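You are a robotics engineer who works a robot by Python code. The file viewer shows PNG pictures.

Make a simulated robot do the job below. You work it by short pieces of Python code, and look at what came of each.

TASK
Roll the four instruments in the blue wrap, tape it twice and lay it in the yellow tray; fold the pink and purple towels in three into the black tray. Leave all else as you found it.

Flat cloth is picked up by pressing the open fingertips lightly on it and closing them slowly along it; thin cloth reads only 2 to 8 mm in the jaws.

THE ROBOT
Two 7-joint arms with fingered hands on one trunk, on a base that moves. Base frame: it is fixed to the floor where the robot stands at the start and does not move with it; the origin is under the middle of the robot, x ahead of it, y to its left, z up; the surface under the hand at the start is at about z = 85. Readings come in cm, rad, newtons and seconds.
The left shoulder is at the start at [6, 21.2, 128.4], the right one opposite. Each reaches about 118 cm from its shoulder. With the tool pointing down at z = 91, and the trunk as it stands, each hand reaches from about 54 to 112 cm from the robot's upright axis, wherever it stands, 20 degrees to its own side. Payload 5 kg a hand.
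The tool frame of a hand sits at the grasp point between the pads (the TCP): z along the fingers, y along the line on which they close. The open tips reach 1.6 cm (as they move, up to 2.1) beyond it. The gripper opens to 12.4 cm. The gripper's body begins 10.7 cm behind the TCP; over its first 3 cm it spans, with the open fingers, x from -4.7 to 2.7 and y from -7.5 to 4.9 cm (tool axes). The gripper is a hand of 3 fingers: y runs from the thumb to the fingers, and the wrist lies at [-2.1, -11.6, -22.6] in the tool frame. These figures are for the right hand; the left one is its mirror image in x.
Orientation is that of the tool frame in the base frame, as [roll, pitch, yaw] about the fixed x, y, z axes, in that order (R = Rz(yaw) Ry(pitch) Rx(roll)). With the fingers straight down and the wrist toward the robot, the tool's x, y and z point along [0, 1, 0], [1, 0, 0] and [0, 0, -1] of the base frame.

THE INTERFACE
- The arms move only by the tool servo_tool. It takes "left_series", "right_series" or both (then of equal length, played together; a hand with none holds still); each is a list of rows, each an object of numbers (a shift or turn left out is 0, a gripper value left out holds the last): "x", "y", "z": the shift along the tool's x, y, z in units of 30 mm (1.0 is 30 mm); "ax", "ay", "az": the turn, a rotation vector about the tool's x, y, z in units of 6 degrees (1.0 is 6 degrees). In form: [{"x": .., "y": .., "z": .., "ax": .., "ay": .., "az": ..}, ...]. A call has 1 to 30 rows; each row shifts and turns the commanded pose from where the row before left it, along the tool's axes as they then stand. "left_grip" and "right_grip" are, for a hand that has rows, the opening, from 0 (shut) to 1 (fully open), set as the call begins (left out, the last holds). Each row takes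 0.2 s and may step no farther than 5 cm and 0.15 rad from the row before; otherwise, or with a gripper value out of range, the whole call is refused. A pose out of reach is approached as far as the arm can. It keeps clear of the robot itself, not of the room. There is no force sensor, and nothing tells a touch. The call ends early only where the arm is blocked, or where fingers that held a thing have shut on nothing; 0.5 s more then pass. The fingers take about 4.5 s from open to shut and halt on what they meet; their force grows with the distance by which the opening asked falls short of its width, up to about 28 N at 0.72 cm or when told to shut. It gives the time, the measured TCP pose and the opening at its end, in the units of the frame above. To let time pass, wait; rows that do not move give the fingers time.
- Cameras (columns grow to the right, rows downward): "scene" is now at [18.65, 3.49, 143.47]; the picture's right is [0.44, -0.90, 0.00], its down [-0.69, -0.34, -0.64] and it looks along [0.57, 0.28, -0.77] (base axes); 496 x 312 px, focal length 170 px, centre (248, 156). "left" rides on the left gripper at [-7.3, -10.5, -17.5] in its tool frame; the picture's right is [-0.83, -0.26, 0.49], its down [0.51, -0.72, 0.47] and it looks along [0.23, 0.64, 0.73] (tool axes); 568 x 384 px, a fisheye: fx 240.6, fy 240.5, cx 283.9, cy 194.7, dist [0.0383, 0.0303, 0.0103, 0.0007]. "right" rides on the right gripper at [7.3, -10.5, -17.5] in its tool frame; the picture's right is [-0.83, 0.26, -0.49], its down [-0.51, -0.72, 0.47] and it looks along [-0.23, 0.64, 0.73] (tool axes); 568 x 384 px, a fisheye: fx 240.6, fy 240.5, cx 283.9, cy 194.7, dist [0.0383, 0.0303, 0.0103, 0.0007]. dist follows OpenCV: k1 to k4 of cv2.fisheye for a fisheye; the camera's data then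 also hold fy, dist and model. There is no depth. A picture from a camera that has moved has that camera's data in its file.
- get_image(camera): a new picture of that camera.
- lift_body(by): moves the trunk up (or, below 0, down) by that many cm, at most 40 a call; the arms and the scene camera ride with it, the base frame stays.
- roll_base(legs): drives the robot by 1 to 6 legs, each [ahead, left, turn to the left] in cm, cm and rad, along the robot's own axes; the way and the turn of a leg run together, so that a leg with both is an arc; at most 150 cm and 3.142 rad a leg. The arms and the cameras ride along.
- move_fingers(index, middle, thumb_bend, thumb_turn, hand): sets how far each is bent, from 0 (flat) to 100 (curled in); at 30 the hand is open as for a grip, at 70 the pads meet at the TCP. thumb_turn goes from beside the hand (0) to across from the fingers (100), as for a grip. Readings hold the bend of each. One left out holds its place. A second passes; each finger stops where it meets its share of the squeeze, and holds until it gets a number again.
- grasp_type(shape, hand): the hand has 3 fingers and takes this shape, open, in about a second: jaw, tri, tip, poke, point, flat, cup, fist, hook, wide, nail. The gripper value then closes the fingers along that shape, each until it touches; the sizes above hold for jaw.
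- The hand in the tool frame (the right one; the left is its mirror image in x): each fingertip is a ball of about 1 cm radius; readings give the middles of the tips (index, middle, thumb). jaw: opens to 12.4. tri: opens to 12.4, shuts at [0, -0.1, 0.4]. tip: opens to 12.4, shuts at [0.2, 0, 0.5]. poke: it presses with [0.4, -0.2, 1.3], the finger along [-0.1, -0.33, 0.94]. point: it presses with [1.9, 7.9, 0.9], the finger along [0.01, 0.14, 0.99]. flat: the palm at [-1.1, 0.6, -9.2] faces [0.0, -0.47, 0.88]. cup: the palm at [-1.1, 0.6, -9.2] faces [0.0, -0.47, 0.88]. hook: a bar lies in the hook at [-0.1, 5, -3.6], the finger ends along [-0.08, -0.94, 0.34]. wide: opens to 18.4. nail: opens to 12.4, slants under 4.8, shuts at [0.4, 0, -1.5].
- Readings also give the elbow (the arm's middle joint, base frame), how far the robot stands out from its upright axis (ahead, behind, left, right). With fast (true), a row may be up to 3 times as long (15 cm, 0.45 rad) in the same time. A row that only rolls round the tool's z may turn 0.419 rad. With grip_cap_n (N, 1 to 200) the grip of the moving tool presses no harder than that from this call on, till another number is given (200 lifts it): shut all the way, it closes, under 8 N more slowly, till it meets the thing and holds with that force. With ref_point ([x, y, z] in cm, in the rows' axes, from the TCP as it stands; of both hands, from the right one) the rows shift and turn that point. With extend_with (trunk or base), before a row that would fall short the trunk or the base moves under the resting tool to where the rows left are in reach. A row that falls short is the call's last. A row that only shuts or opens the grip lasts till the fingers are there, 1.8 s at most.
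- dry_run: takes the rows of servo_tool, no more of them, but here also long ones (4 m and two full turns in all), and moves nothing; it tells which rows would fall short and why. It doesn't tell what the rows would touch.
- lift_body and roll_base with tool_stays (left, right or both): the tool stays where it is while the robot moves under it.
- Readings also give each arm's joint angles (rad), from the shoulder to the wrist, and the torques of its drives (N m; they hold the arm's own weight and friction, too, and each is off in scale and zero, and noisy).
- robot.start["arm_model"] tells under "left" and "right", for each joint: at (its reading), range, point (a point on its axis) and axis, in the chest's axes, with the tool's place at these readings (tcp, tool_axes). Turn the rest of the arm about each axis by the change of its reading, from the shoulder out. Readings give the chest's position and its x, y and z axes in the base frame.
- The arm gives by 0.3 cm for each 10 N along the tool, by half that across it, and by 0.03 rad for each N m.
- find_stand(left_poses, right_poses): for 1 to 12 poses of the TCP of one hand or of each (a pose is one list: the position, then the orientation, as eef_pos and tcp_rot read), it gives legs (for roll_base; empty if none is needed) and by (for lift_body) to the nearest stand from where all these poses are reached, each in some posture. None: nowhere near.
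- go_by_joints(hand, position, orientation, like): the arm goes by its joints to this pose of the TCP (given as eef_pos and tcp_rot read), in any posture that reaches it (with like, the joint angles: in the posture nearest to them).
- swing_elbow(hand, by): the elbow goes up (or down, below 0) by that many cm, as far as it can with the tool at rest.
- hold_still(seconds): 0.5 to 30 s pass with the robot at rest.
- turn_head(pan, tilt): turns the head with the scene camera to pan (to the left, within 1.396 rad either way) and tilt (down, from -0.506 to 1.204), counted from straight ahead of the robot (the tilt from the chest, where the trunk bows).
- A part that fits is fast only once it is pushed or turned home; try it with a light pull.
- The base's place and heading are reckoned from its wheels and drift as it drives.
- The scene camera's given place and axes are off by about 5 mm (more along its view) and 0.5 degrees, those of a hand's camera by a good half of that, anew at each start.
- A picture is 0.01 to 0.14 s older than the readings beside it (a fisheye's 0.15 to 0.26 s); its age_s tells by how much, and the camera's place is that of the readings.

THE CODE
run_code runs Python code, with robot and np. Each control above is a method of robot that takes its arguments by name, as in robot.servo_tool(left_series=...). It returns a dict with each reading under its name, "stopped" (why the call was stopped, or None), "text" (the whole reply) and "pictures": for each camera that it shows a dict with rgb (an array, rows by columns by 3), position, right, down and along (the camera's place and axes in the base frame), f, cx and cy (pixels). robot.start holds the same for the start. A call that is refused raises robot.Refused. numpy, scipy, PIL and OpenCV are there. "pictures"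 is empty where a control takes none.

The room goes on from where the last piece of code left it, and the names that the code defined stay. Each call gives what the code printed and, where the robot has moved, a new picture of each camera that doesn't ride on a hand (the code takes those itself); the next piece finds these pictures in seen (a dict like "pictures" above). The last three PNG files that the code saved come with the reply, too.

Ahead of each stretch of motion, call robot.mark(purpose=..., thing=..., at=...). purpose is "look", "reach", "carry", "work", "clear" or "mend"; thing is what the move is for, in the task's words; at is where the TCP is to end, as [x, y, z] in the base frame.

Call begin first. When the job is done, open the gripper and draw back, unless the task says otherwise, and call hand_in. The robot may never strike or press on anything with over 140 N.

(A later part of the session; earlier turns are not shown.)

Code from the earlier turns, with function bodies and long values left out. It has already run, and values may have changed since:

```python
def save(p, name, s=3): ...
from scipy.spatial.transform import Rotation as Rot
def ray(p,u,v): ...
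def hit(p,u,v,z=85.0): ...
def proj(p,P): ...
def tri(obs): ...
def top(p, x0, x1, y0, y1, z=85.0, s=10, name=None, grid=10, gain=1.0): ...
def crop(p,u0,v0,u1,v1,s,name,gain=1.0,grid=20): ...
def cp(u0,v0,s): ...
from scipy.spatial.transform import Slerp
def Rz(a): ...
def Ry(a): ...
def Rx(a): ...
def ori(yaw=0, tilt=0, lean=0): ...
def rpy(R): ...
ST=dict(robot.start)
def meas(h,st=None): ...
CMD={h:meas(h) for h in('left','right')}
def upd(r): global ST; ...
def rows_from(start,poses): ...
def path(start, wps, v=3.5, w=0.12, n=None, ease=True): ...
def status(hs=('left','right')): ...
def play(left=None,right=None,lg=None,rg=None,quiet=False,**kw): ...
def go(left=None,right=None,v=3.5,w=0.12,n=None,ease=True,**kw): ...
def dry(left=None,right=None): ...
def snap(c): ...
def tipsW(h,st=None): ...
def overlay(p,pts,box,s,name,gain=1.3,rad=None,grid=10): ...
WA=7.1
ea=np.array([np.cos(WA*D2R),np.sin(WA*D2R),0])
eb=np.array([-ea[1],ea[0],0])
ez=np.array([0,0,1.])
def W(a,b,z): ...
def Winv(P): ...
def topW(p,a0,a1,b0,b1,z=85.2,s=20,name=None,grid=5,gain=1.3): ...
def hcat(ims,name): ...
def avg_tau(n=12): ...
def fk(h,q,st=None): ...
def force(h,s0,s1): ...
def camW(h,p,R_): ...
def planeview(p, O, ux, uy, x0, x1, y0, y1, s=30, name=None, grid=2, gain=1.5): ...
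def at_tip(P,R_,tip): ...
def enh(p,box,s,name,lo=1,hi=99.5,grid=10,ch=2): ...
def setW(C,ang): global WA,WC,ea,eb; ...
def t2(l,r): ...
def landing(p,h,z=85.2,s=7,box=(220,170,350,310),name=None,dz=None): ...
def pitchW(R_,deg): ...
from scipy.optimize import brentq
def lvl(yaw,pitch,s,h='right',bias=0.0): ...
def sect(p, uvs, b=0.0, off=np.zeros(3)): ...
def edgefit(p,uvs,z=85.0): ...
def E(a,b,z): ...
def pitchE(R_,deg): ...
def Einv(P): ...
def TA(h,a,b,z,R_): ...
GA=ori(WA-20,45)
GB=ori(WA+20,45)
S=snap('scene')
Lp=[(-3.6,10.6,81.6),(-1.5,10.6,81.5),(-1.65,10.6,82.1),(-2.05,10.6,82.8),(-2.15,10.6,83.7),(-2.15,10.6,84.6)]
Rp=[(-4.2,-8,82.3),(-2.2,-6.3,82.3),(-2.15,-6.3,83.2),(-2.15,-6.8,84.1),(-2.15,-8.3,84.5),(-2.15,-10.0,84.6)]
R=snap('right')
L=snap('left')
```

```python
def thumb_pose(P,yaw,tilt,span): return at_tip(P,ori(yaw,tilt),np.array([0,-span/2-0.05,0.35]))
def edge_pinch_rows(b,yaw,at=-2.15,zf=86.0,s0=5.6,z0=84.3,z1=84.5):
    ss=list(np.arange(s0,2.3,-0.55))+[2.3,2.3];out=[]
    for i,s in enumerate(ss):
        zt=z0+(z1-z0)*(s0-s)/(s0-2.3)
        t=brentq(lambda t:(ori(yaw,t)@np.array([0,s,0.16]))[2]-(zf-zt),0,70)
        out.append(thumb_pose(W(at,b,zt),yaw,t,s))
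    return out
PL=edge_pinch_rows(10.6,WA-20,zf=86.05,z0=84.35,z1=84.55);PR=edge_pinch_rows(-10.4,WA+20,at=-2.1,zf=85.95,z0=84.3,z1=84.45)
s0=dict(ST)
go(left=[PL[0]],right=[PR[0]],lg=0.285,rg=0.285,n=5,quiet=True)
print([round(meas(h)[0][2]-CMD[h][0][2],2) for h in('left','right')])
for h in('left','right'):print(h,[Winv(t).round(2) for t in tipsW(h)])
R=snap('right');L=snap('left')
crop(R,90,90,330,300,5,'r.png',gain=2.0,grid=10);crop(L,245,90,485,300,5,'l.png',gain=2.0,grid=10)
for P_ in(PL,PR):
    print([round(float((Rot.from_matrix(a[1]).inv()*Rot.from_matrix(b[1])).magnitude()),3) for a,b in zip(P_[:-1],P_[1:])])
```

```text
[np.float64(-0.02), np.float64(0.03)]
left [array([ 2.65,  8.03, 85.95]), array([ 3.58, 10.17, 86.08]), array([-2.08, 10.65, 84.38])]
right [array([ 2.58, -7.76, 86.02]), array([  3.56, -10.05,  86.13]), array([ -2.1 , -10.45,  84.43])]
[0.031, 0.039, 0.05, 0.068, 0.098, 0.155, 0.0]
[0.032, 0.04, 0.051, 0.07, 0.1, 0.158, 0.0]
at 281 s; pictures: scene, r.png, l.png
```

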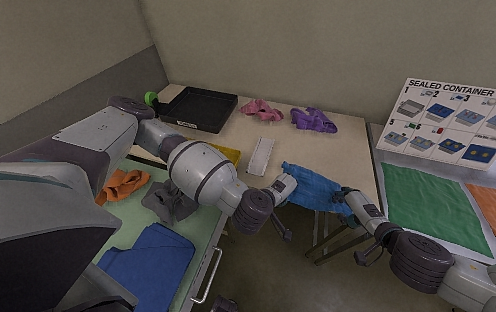

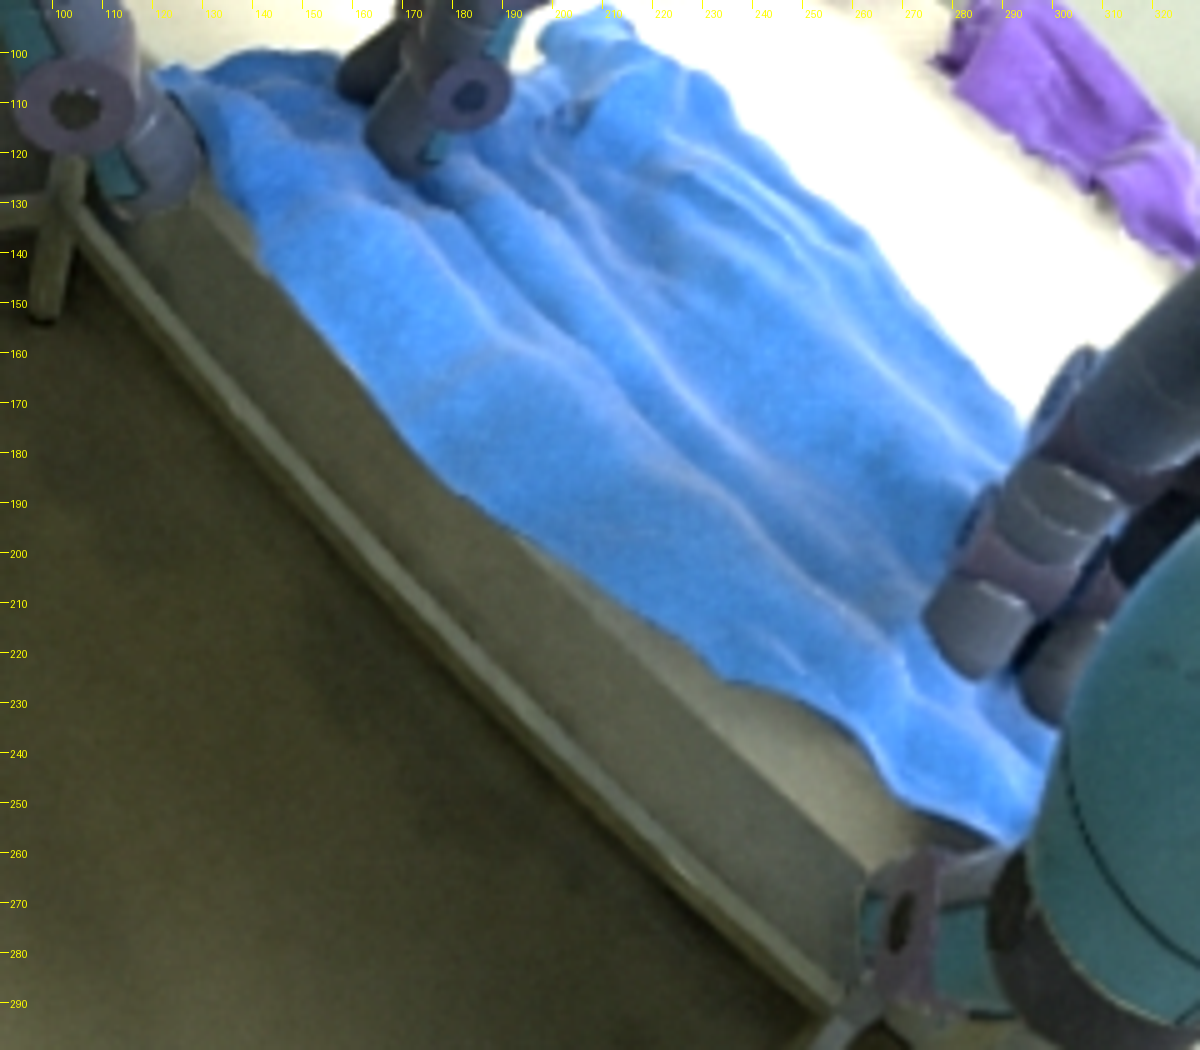

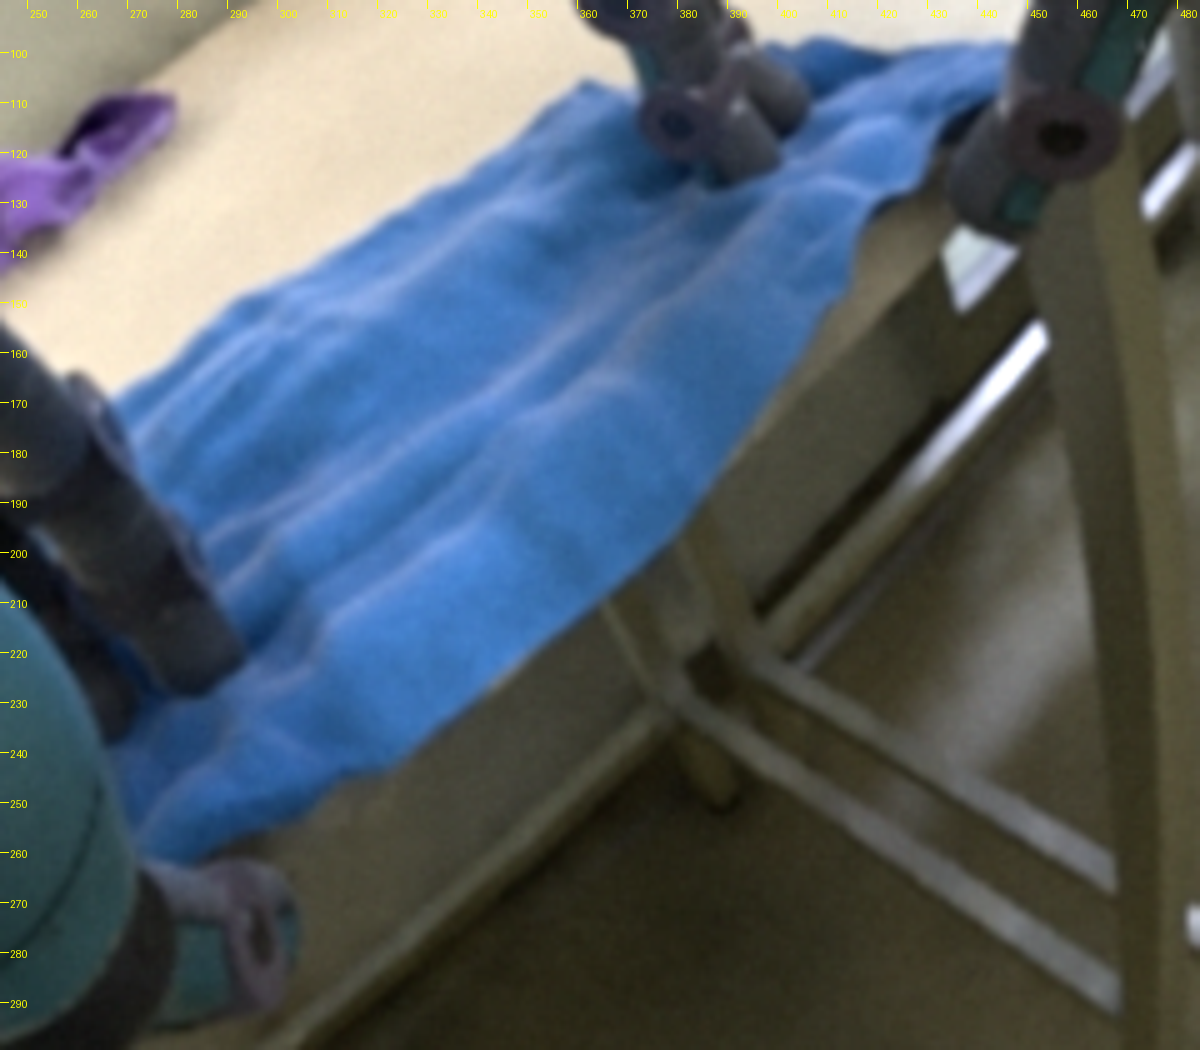

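```python
def mid(p,q,t=.5): return (p[0]*(1-t)+q[0]*t,Slerp([0,1],Rot.from_matrix([p[1],q[1]]))(t).as_matrix())
def fixrows(P_,dz=0):
    P_=P_[1:];P_[-2]=mid(P_[-3],P_[-1],0.7);return [(p+[0,0,dz],Q) for p,Q in P_]
play(left=fixrows(PL,-0.12),right=fixrows(PR,-0.12),lg=0,rg=0,grip_cap_n=20)
pl,GA2=CMD['left'];pr,GB2=CMD['right']
go(left=[(pl+0.6*ea+[0,0,3.5],pitchW(GA2,-6))],right=[(pr+0.6*ea+[0,0,3.5],pitchW(GB2,-6))],v=1.3,quiet=True)
R=snap('right');L=snap('left')
crop(R,90,90,330,300,5,'r.png',gain=2.0,grid=10);crop(L,245,90,485,300,5,'l.png',gain=2.0,grid=10)
print(Winv(CMD['left'][0]),Winv(CMD['right'][0]))
```

```text
left t 282.6 pos [48.34  4.02 85.46] err [ 0.14 -0.02 -0.06] rot err [ 0.1  0.1 -0.2] w 1.5 tips [[-0.79, 0.95, 0.49], [1.53, 2.87, 0.51], [-0.02, -1.5, 0.33]] 
   q [1.367, 0.771, -2.073, 2.377, -0.838, -1.611, 1.799] tau [21.85, 4.91, 8.47, 11.46, -1.3, -0.6, 0.29] elbow [34.98, 52.29, 106.12] bend [70.0, 58.0, 66.0, 100.0]
right t 282.6 pos [ 51.3  -16.3   85.57] err [0.   0.01 0.15] rot err [ 0.1 -0.3 -0.2] w 0.75 tips [[0.92, 0.7, 0.58], [-1.54, 2.29, 0.51], [0.06, -1.26, 0.29]] 
   q [1.312, 1.258, -1.89, 2.311, -1.133, -0.85, 2.096] tau [17.13, 12.11, 8.4, 11.43, -0.88, -0.18, 0.14] elbow [19.51, -65.69, 116.42] bend [69.0, 62.0, 68.0, 100.0]
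[-0.97742773 10.39160074 89.02143518] [ -0.92742773 -10.19160074  88.92143518]
at 285 s; pictures: scene, r.png, l.png
```

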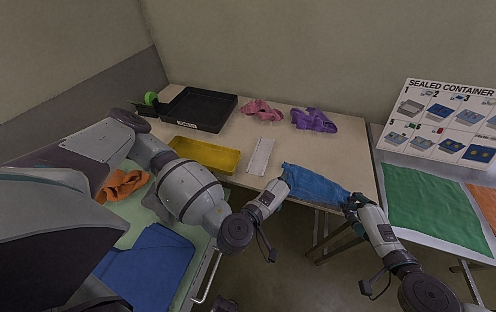

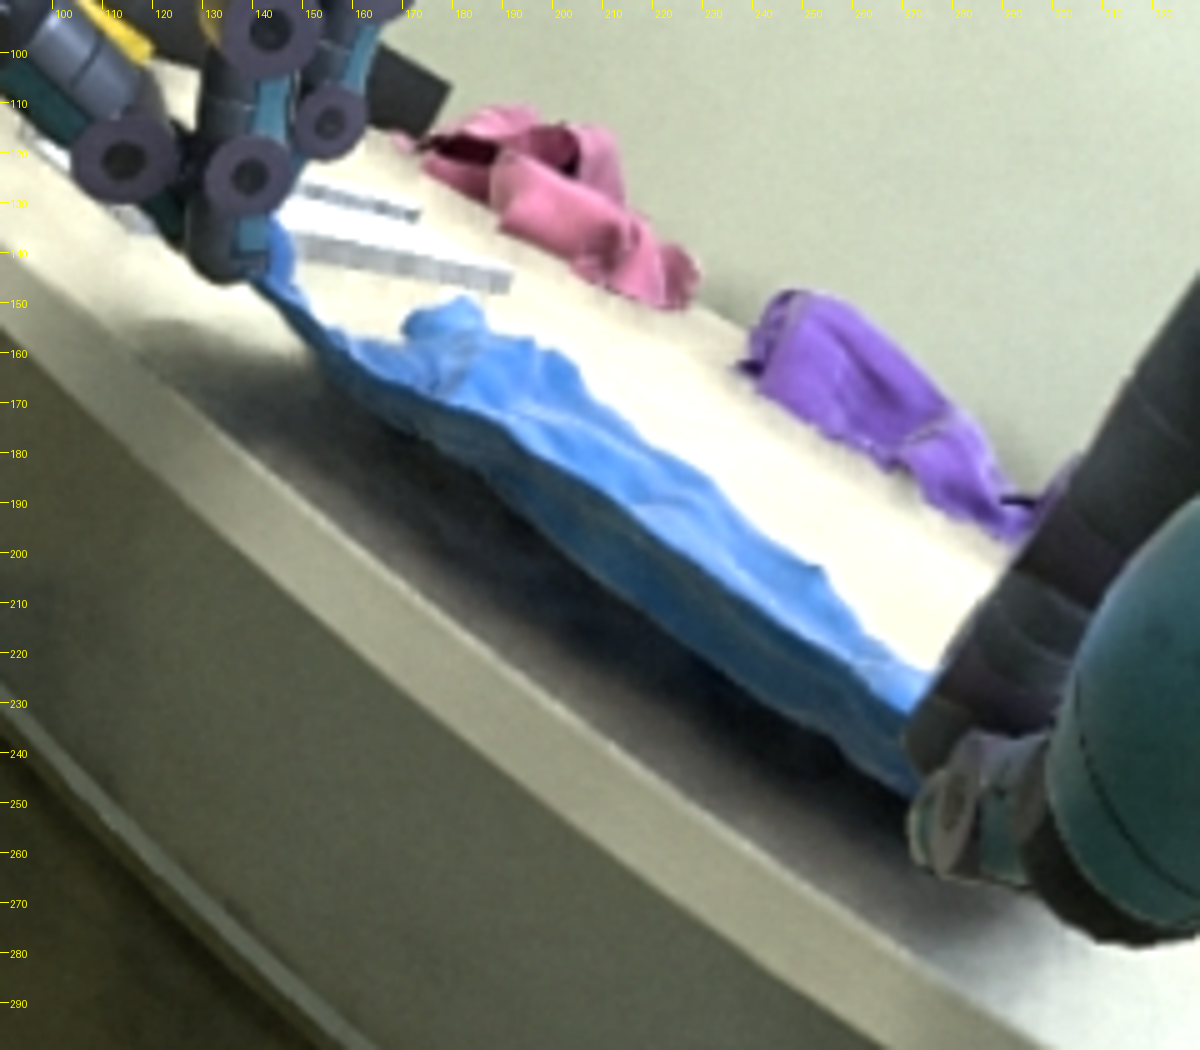

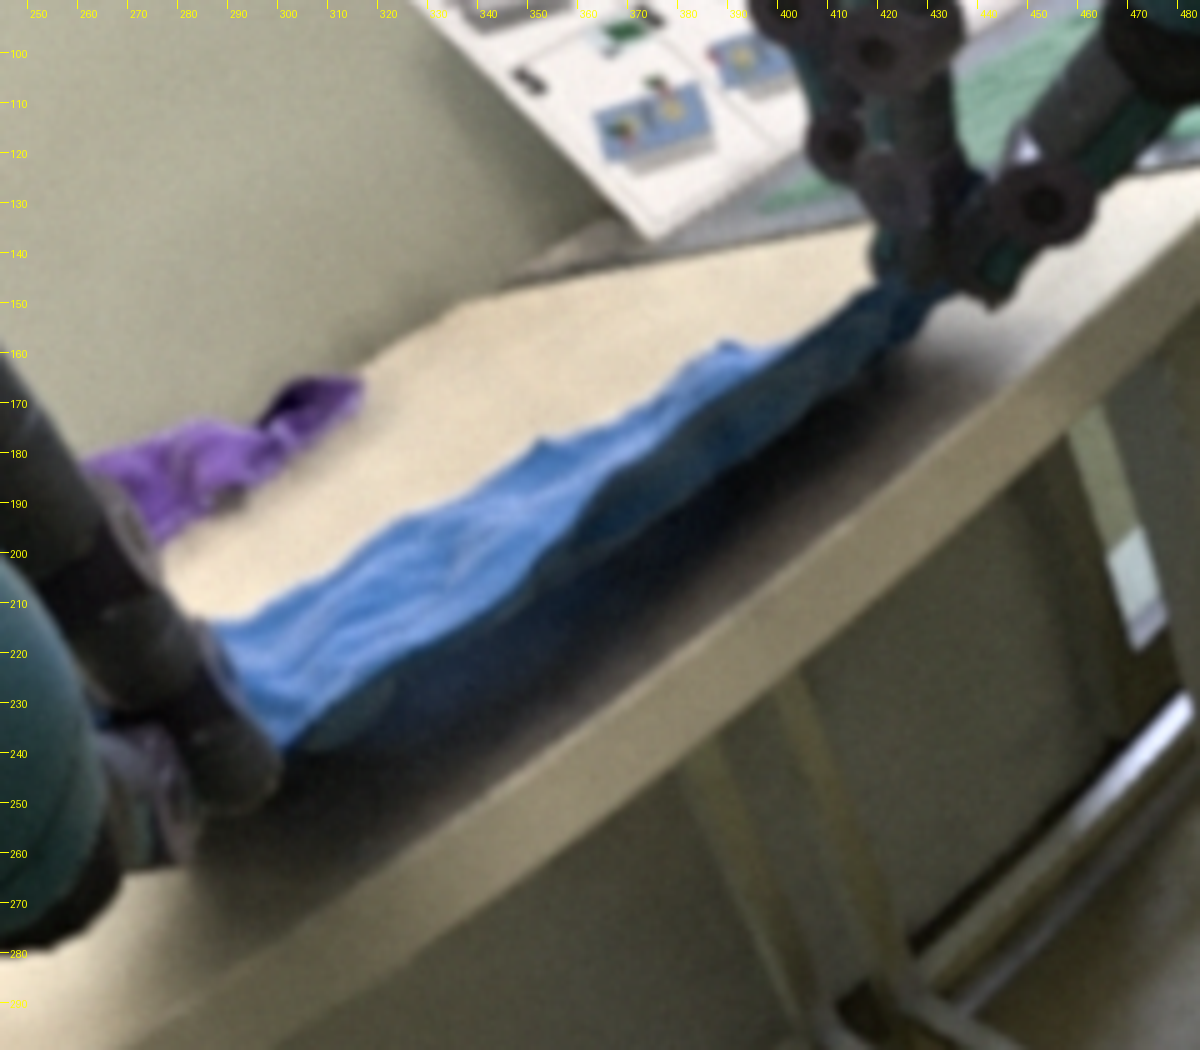

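```python
robot.mark(purpose='mend',thing='blue wrap',at=list(W(15,0,98)))
Lw=[(W(2.5,10.4,94.5),pitchW(GA2,-18)),(W(9,10.3,98.5),pitchW(GA2,-35)),(W(18,10.0,98.5),pitchW(GA2,-52))]
Rw=[(W(1.8,-10.2,93.8),pitchW(GB2,-18)),(W(7,-10.2,97),pitchW(GB2,-35)),(W(14.5,-10.1,96.7),pitchW(GB2,-52))]
dry(left=Lw,right=Rw)
go(left=Lw,right=Rw,v=2.0)
R=snap('right');L=snap('left')
save(R,'r.png',2);save(L,'l.png',2)
hcat([topW(L,0,22,-17,17,85.5,18,gain=1.7),topW(R,0,22,-17,17,85.5,18,gain=1.7)],'t.png')
```

```text
left hand would fall short: row 1, 2 (row 1: joint 4 at its end (1 is at the shoulder); short by 3.7 cm and 0.122 rad; another posture of the arm reaches the last pose; with extend_with the robot looks for a place from which the rows are in reach)
left fingertips at the last pose, as now bent (base frame): [[68.0, 5.8, 98.0], [69.8, 7.9, 97.6], [68.0, 7.4, 98.2]]
right fingertips at the last pose, as now bent (base frame): [[67.5, -13.1, 96.2], [68.9, -14.8, 96.0], [66.5, -14.5, 96.4]]
left t 285.8 pos [50.13  4.19 90.93] err [-17.49  -2.36  -7.57] rot err [  6.2 -41.3  -0.2] w 0.16 tips [[-0.64, 0.28, 0.54], [1.58, 2.02, 0.2], [0.88, 0.23, -0.1]] 
   q [1.492, 0.831, -1.957, 2.508, -0.482, -1.539, 1.766] tau [23.21, 8.16, 9.05, 8.75, -1.63, -1.12, 0.25] elbow [36.21, 54.3, 111.1] bend [70.0, 65.0, 71.0, 100.0]
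right t 285.8 pos [ 53.19 -15.88  92.07] err [-13.94  -2.03  -4.63] rot err [  5.8 -38.4   0.2] w 0.0 tips [[0.42, 0.68, 0.63], [-1.59, 1.33, 0.24], [-0.39, -0.58, 0.32]] 
   q [1.548, 1.325, -1.843, 2.44, -0.454, -0.672, 1.745] tau [20.16, 8.75, 13.28, 9.47, -1.51, -0.43, 0.23] elbow [19.31, -66.71, 121.31] bend [67.0, 69.0, 70.0, 100.0]
at 286 s; pictures: scene, r.png, l.png, t.png
```

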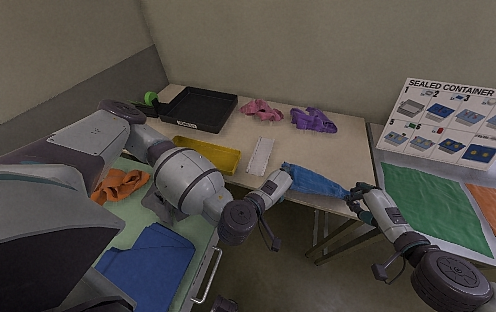

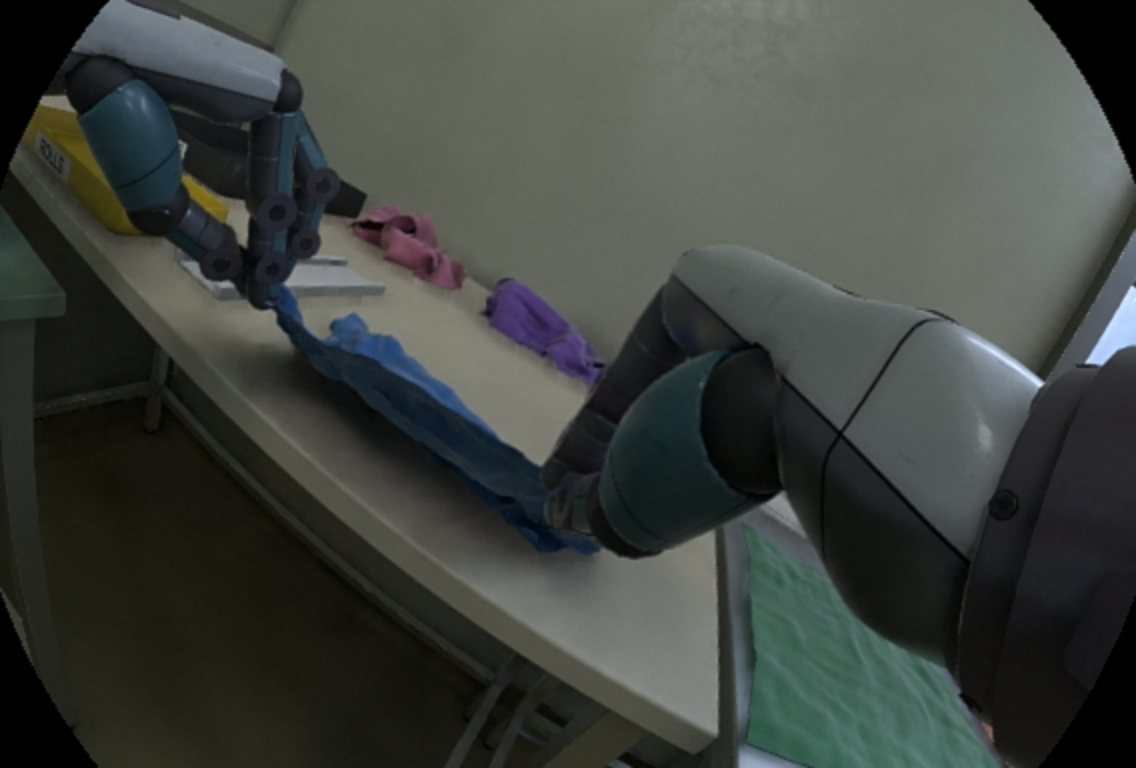

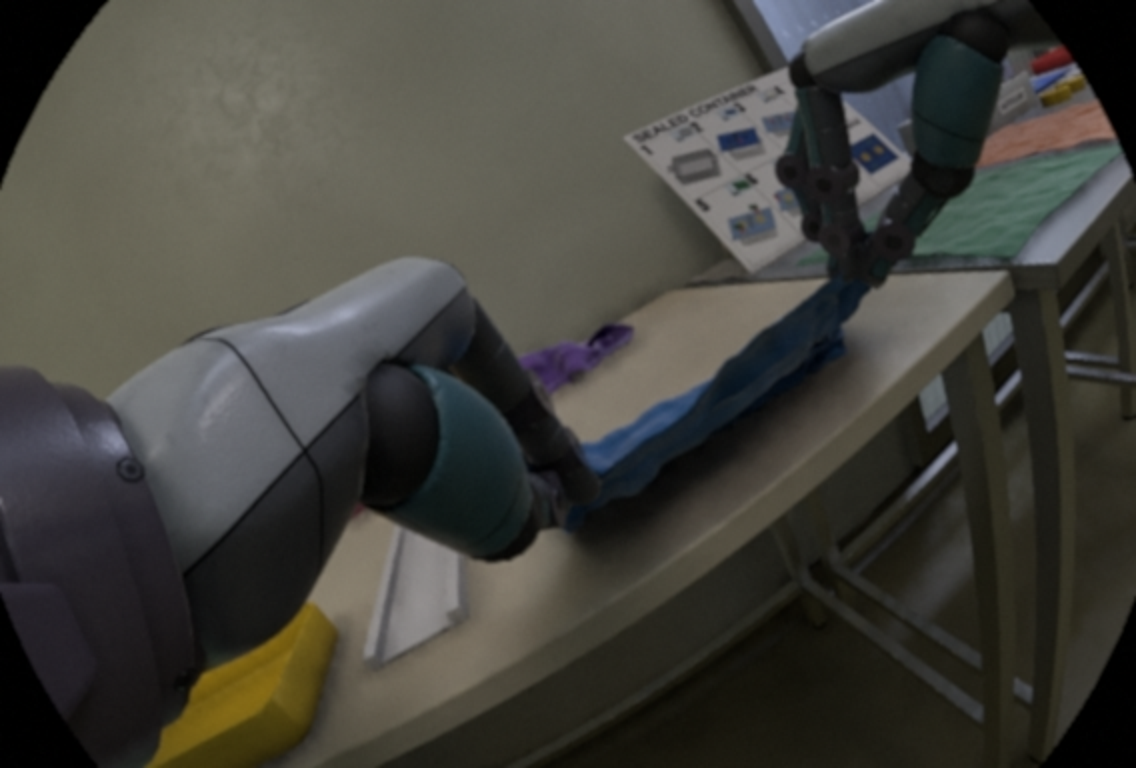

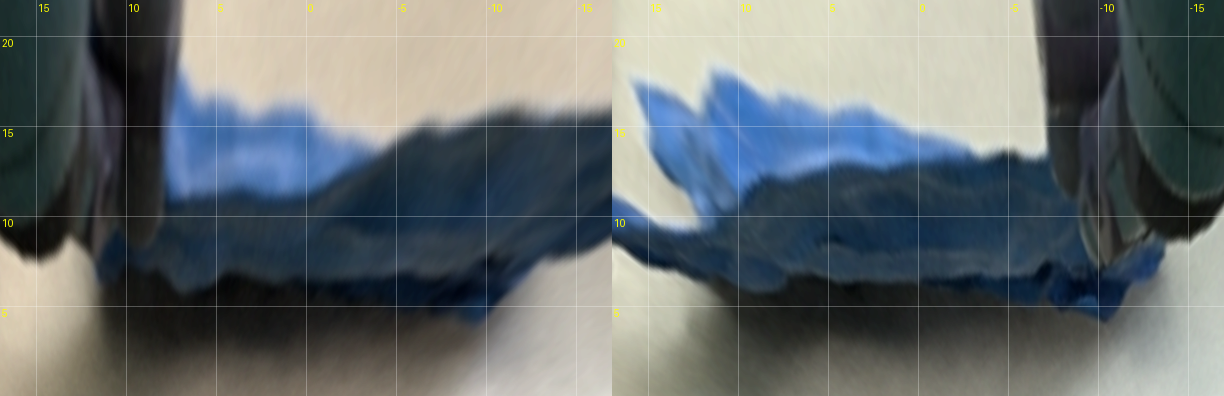

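```python
print(ST.get('text','')[:400])
_play=play
def play(left=None,right=None,lg=None,rg=None,quiet=False,**kw):
    r=_play(left,right,lg,rg,quiet,**kw)
    for h,s in(('left',left),('right',right)):
        if s:
            p,Q=meas(h);e=np.linalg.norm(p-CMD[h][0]);a=Rot.from_matrix(Q.T@CMD[h][1]).magnitude()
            if e>1.3 or a>0.08:
                print('SHORT',h,round(e,2),round(a,3),r['text'][:300]);
                for k in('left','right'):
                    if (left if k=='left' else right):CMD[k]=meas(k)
                break
    return r
def ok(left=None,right=None):
    a={h+'_series':rows_from(CMD[h],s) for h,s in(('left',left),('right',right)) if s}
    t=robot.dry_run(**a)['text'];good='every row is in reach' in t
    if not good:print(t.split('\n')[0]);print(t.split('\n')[1] if 'short' in t.split('\n')[1] else '')
    return good
for h in('left','right'):CMD[h]=meas(h)
print(Winv(CMD['left'][0]),Winv(CMD['right'][0]))
Lw=[(W(5,10.4,93),pitchW(GA2,-20)),(W(11,10.3,97.5),pitchW(GA2,-36)),(W(18,10.0,98.5),pitchW(GA2,-52))]
Rw=[(W(4,-10.2,93.8),pitchW(GB2,-20)),(W(8.5,-10.2,96.7),pitchW(GB2,-36)),(W(14.5,-10.1,96.7),pitchW(GB2,-52))]
if ok(Lw,Rw):
    go(left=Lw,right=Rw,v=2.0)
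    R=snap('right');L=snap('left')
    save(R,'r.png',2);save(L,'l.png',2)
    hcat([topW(L,0,22,-17,17,85.5,18,gain=1.7),topW(R,0,22,-17,17,85.5,18,gain=1.7)],'t.png')
```

```text
time: 285.8
left_eef_pos: [50.13, 4.19, 90.93]
left_tcp_rot: [2.533, 0.06, 1.372]
left_gripper_width: 0.16
left_shape: jaw
left_bend: [70.0, 65.0, 71.0, 100.0]
left_fingertips: [[-0.64, 0.28, 0.54], [1.58, 2.02, 0.2], [0.88, 0.23, -0.1]]
left_joint angles: [1.492, 0.831, -1.957, 2.508, -0.482, -1.539, 1.766]
left_joint torques: [23.21, 8.16, 9.05, 8.75, -1.63, -1.12, 0.25]
left_elbow: [36.21, 54.3
[ 0.34902934 10.25100866 90.93      ] [  0.408883   -10.05083652  92.07      ]
left t 289.2 pos [67.49  6.63 98.57] err [-0.13  0.08  0.07] rot err [-0.3 -0.  -0. ] w 0.16 tips [[-0.64, 0.28, 0.54], [1.58, 2.02, 0.2], [0.88, 0.23, -0.1]] 
   q [1.932, 0.866, -1.698, 2.059, 1.018, -1.007, 1.368] tau [34.91, 3.44, 18.15, -0.84, -1.03, -0.17, -0.1] elbow [39.7, 55.29, 126.62] bend [70.0, 65.0, 71.0, 100.0]
right t 289.2 pos [ 67.22 -13.91  96.74] err [ 0.09 -0.06  0.04] rot err [ 0.1 -0.1 -0.1] w 0.0 tips [[0.42, 0.68, 0.63], [-1.55, 1.29, 0.09], [-0.36, -0.54, 0.3]] 
   q [2.224, 0.942, -2.101, 1.983, 1.372, -0.628, 0.84] tau [37.96, -1.56, 17.41, -4.71, -1.04, 0.22, 0.03] elbow [36.11, -58.11, 134.2] bend [66.0, 70.0, 70.0, 100.0]
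at 289 s; pictures: scene, r.png, l.png, t.png
```

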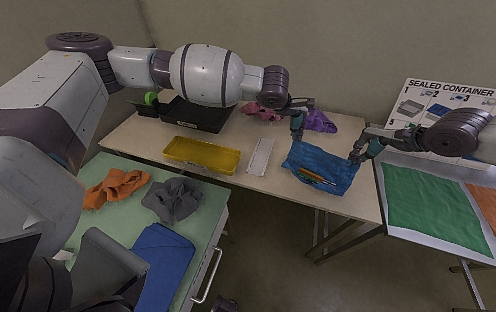

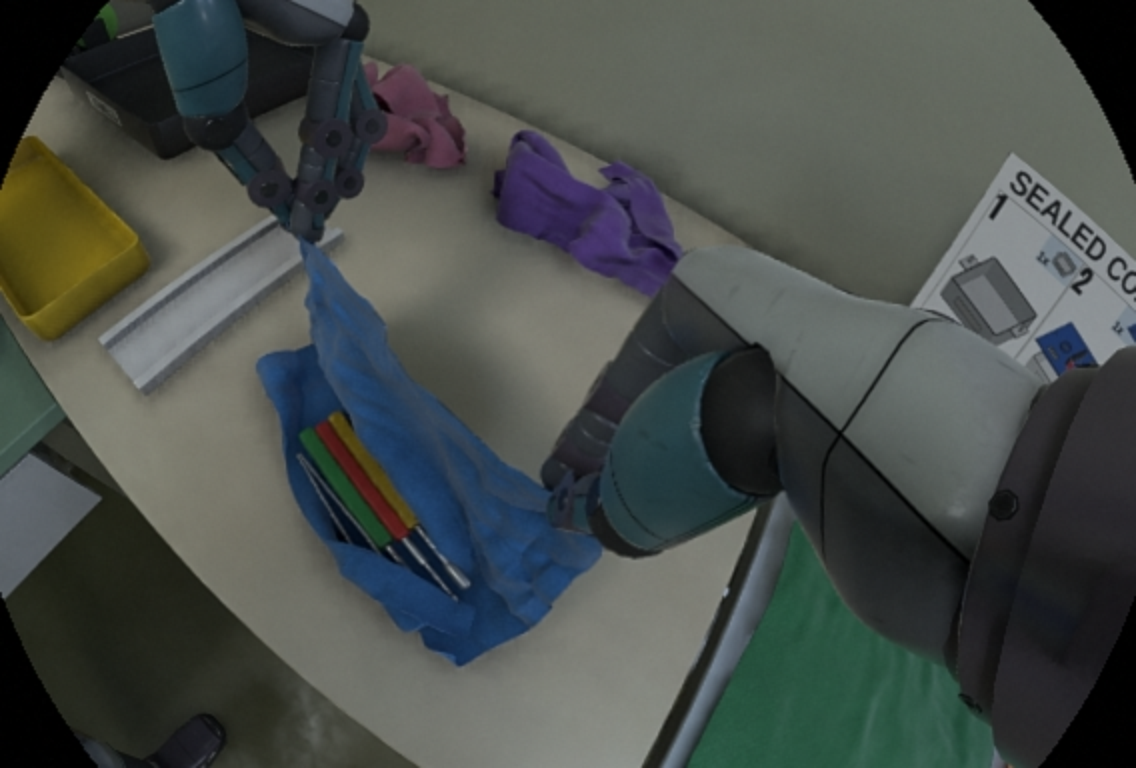

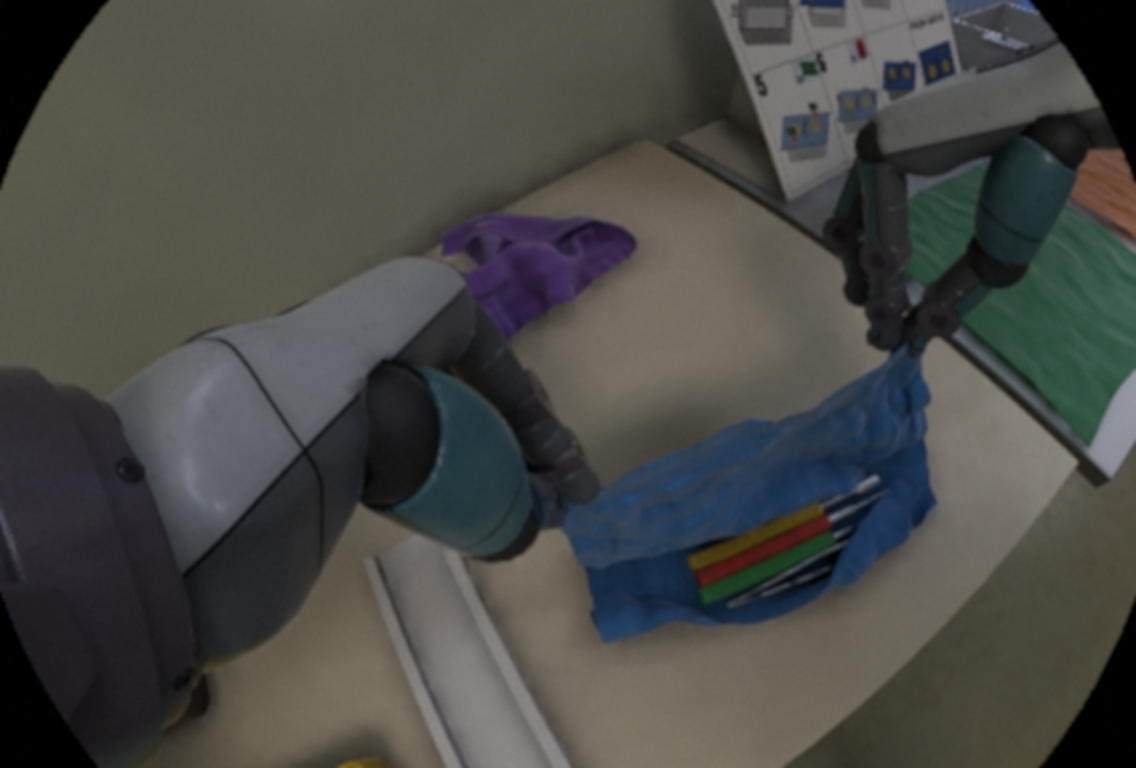

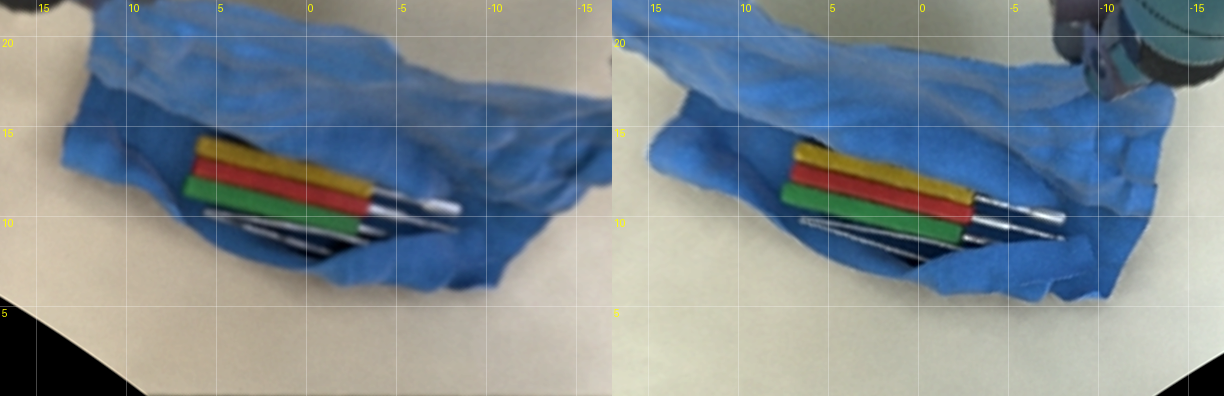

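```python
rot=Rz(-22);fa2=rot@ea
GAe=rot@pitchW(GA2,-76);GBe=rot@pitchW(GB2,-76)
Lw=[(W(26,6.2,95.5),Rz(-11)@pitchW(GA2,-65)),(W(31.5,3.3,90.3),Rz(-19)@pitchW(GA2,-73)),(W(33.3,2.4,87.4),GAe)]
Rw=[(W(20.5,-13.2,93.8),Rz(-11)@pitchW(GB2,-65)),(W(24.3,-15.7,89.8),Rz(-19)@pitchW(GB2,-73)),(W(25.6,-16.3,87.3),GBe)]
robot.mark(purpose='mend',thing='blue wrap',at=list(W(29,-7,87.3)))
print(W(33.3,2.4,87.4),W(25.6,-16.3,87.3))
if ok(Lw,Rw):
    go(left=Lw,right=Rw,v=2.0)
    R=snap('right');L=snap('left')
    save(R,'r.png',2);save(L,'l.png',2)
    hcat([topW(L,0,40,-24,17,85.3,14,gain=1.7),topW(R,0,40,-24,17,85.3,14,gain=1.7)],'t.png')
```

```text
[83.87948566  1.29569146 87.4       ] [ 79.0280995  -18.33703765  87.3       ]
left t 292.7 pos [83.75  1.52 87.62] err [-0.13  0.22  0.22] rot err [-0.2 -0.1  0.1] w 0.14 tips [[-0.64, 0.26, 0.4], [1.58, 2.02, 0.2], [0.88, 0.23, -0.1]] 
   q [1.777, 0.337, -1.606, 0.956, 1.785, -1.18, 0.239] tau [47.23, 2.24, 14.36, -1.88, -0.2, 0.52, -0.07] elbow [51.4, 33.61, 119.31] bend [71.0, 65.0, 71.0, 100.0]
right t 292.7 pos [ 79.08 -18.52  87.42] err [ 0.05 -0.18  0.12] rot err [ 0.1 -0.1 -0.2] w 0.0 tips [[0.42, 0.68, 0.63], [-1.55, 1.29, 0.09], [-0.38, -0.75, 0.27]] 
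   q [2.012, 0.714, -2.039, 1.379, 1.906, -0.833, 0.684] tau [49.46, 0.78, 16.44, -4.91, -0.28, 0.44, 0.06] elbow [44.29, -50.09, 128.31] bend [66.0, 70.0, 70.0, 100.0]
at 293 s; pictures: scene, r.png, l.png, t.png
```

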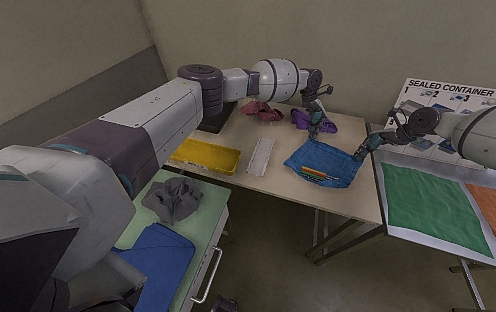

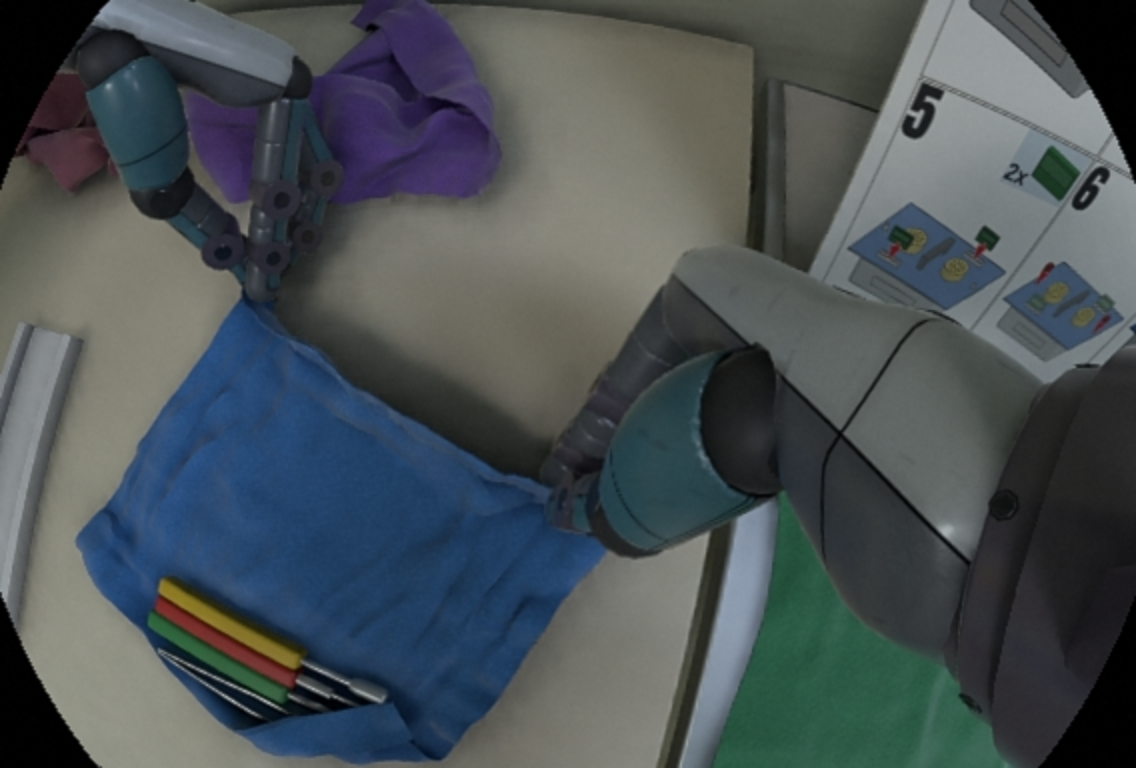

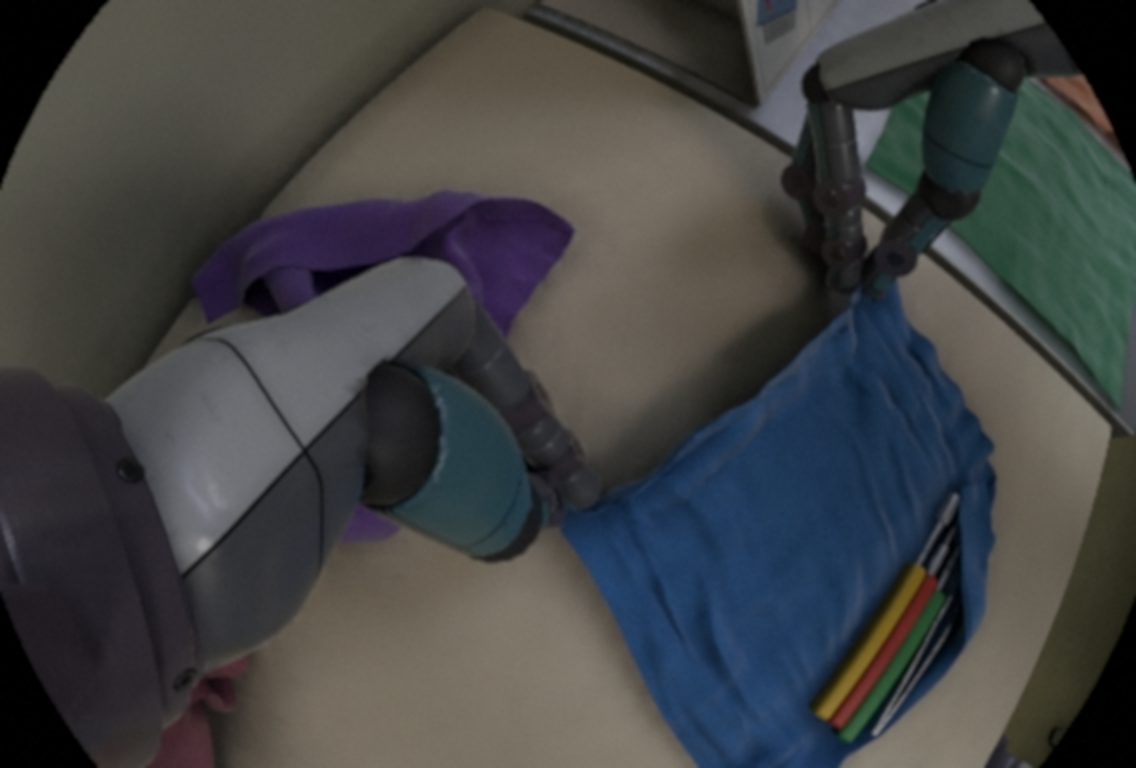

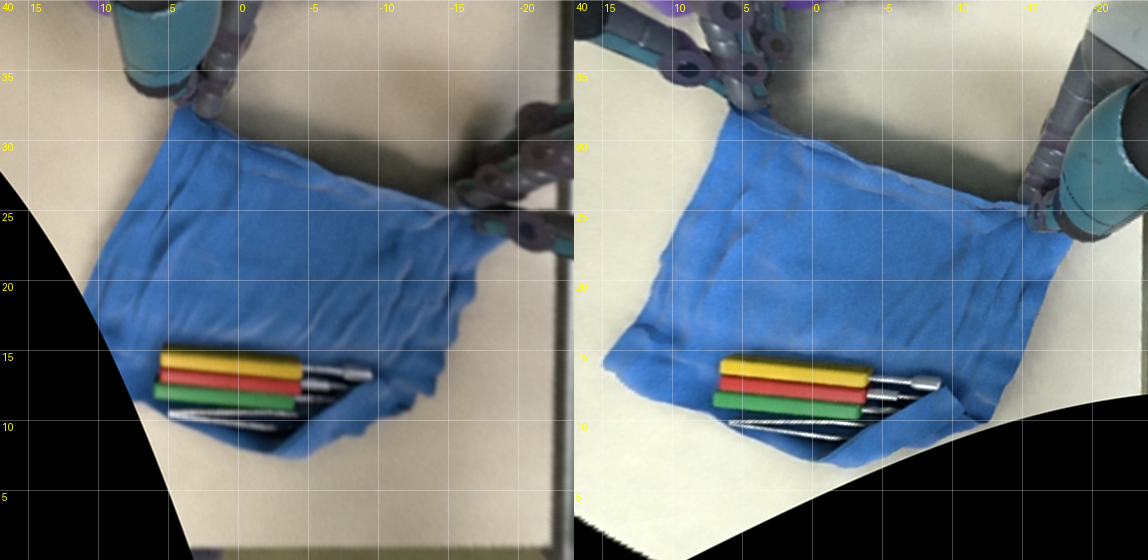

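```python
pl,Ql=CMD['left'];pr,Qr=CMD['right']
play(left=[(pl,Ql)]*2,right=[(pr,Qr)]*2,lg=0.15,rg=0.15,quiet=True)
fb2=rot@eb
Ql2=rot@pitchW(GA2,-52);Qr2=rot@pitchW(GB2,-52)
go(left=[(pl+2*fa2+0.3*fb2+[0,0,-0.1],mid((pl,Ql),(pl,Ql2))[1]),(pl+4.2*fa2+0.6*fb2+[0,0,-0.2],Ql2),(pl+4.6*fa2+0.6*fb2+[0,0,3.5],Ql2)],
   right=[(pr+2*fa2-0.2*fb2+[0,0,-0.1],mid((pr,Qr),(pr,Qr2))[1]),(pr+4.2*fa2-0.3*fb2+[0,0,-0.2],Qr2),(pr+4.6*fa2-0.3*fb2+[0,0,3.5],Qr2)],v=1.6,quiet=True)
robot.mark(purpose='reach',thing='near corners of the blue wrap',at=list(W(11,0,90)))
go(left=[(W(25,7,93),ori(WA-35,0)),(W(14,11.5,91.5),ori(WA-30,5))],right=[(W(20,-14,93),ori(WA+5,0)),(W(11,-10.5,91.5),ori(WA+8,0))],lg=0.25,rg=0.25,quiet=True)
R=snap('right');L=snap('left')
save(R,'r.png',2);save(L,'l.png',2)
hcat([topW(L,0,40,-24,19,85.3,14,gain=1.7),topW(R,0,40,-24,19,85.3,14,gain=1.7)],'t.png')
```

```text
at 299 s; pictures: scene, r.png, l.png, t.png
```

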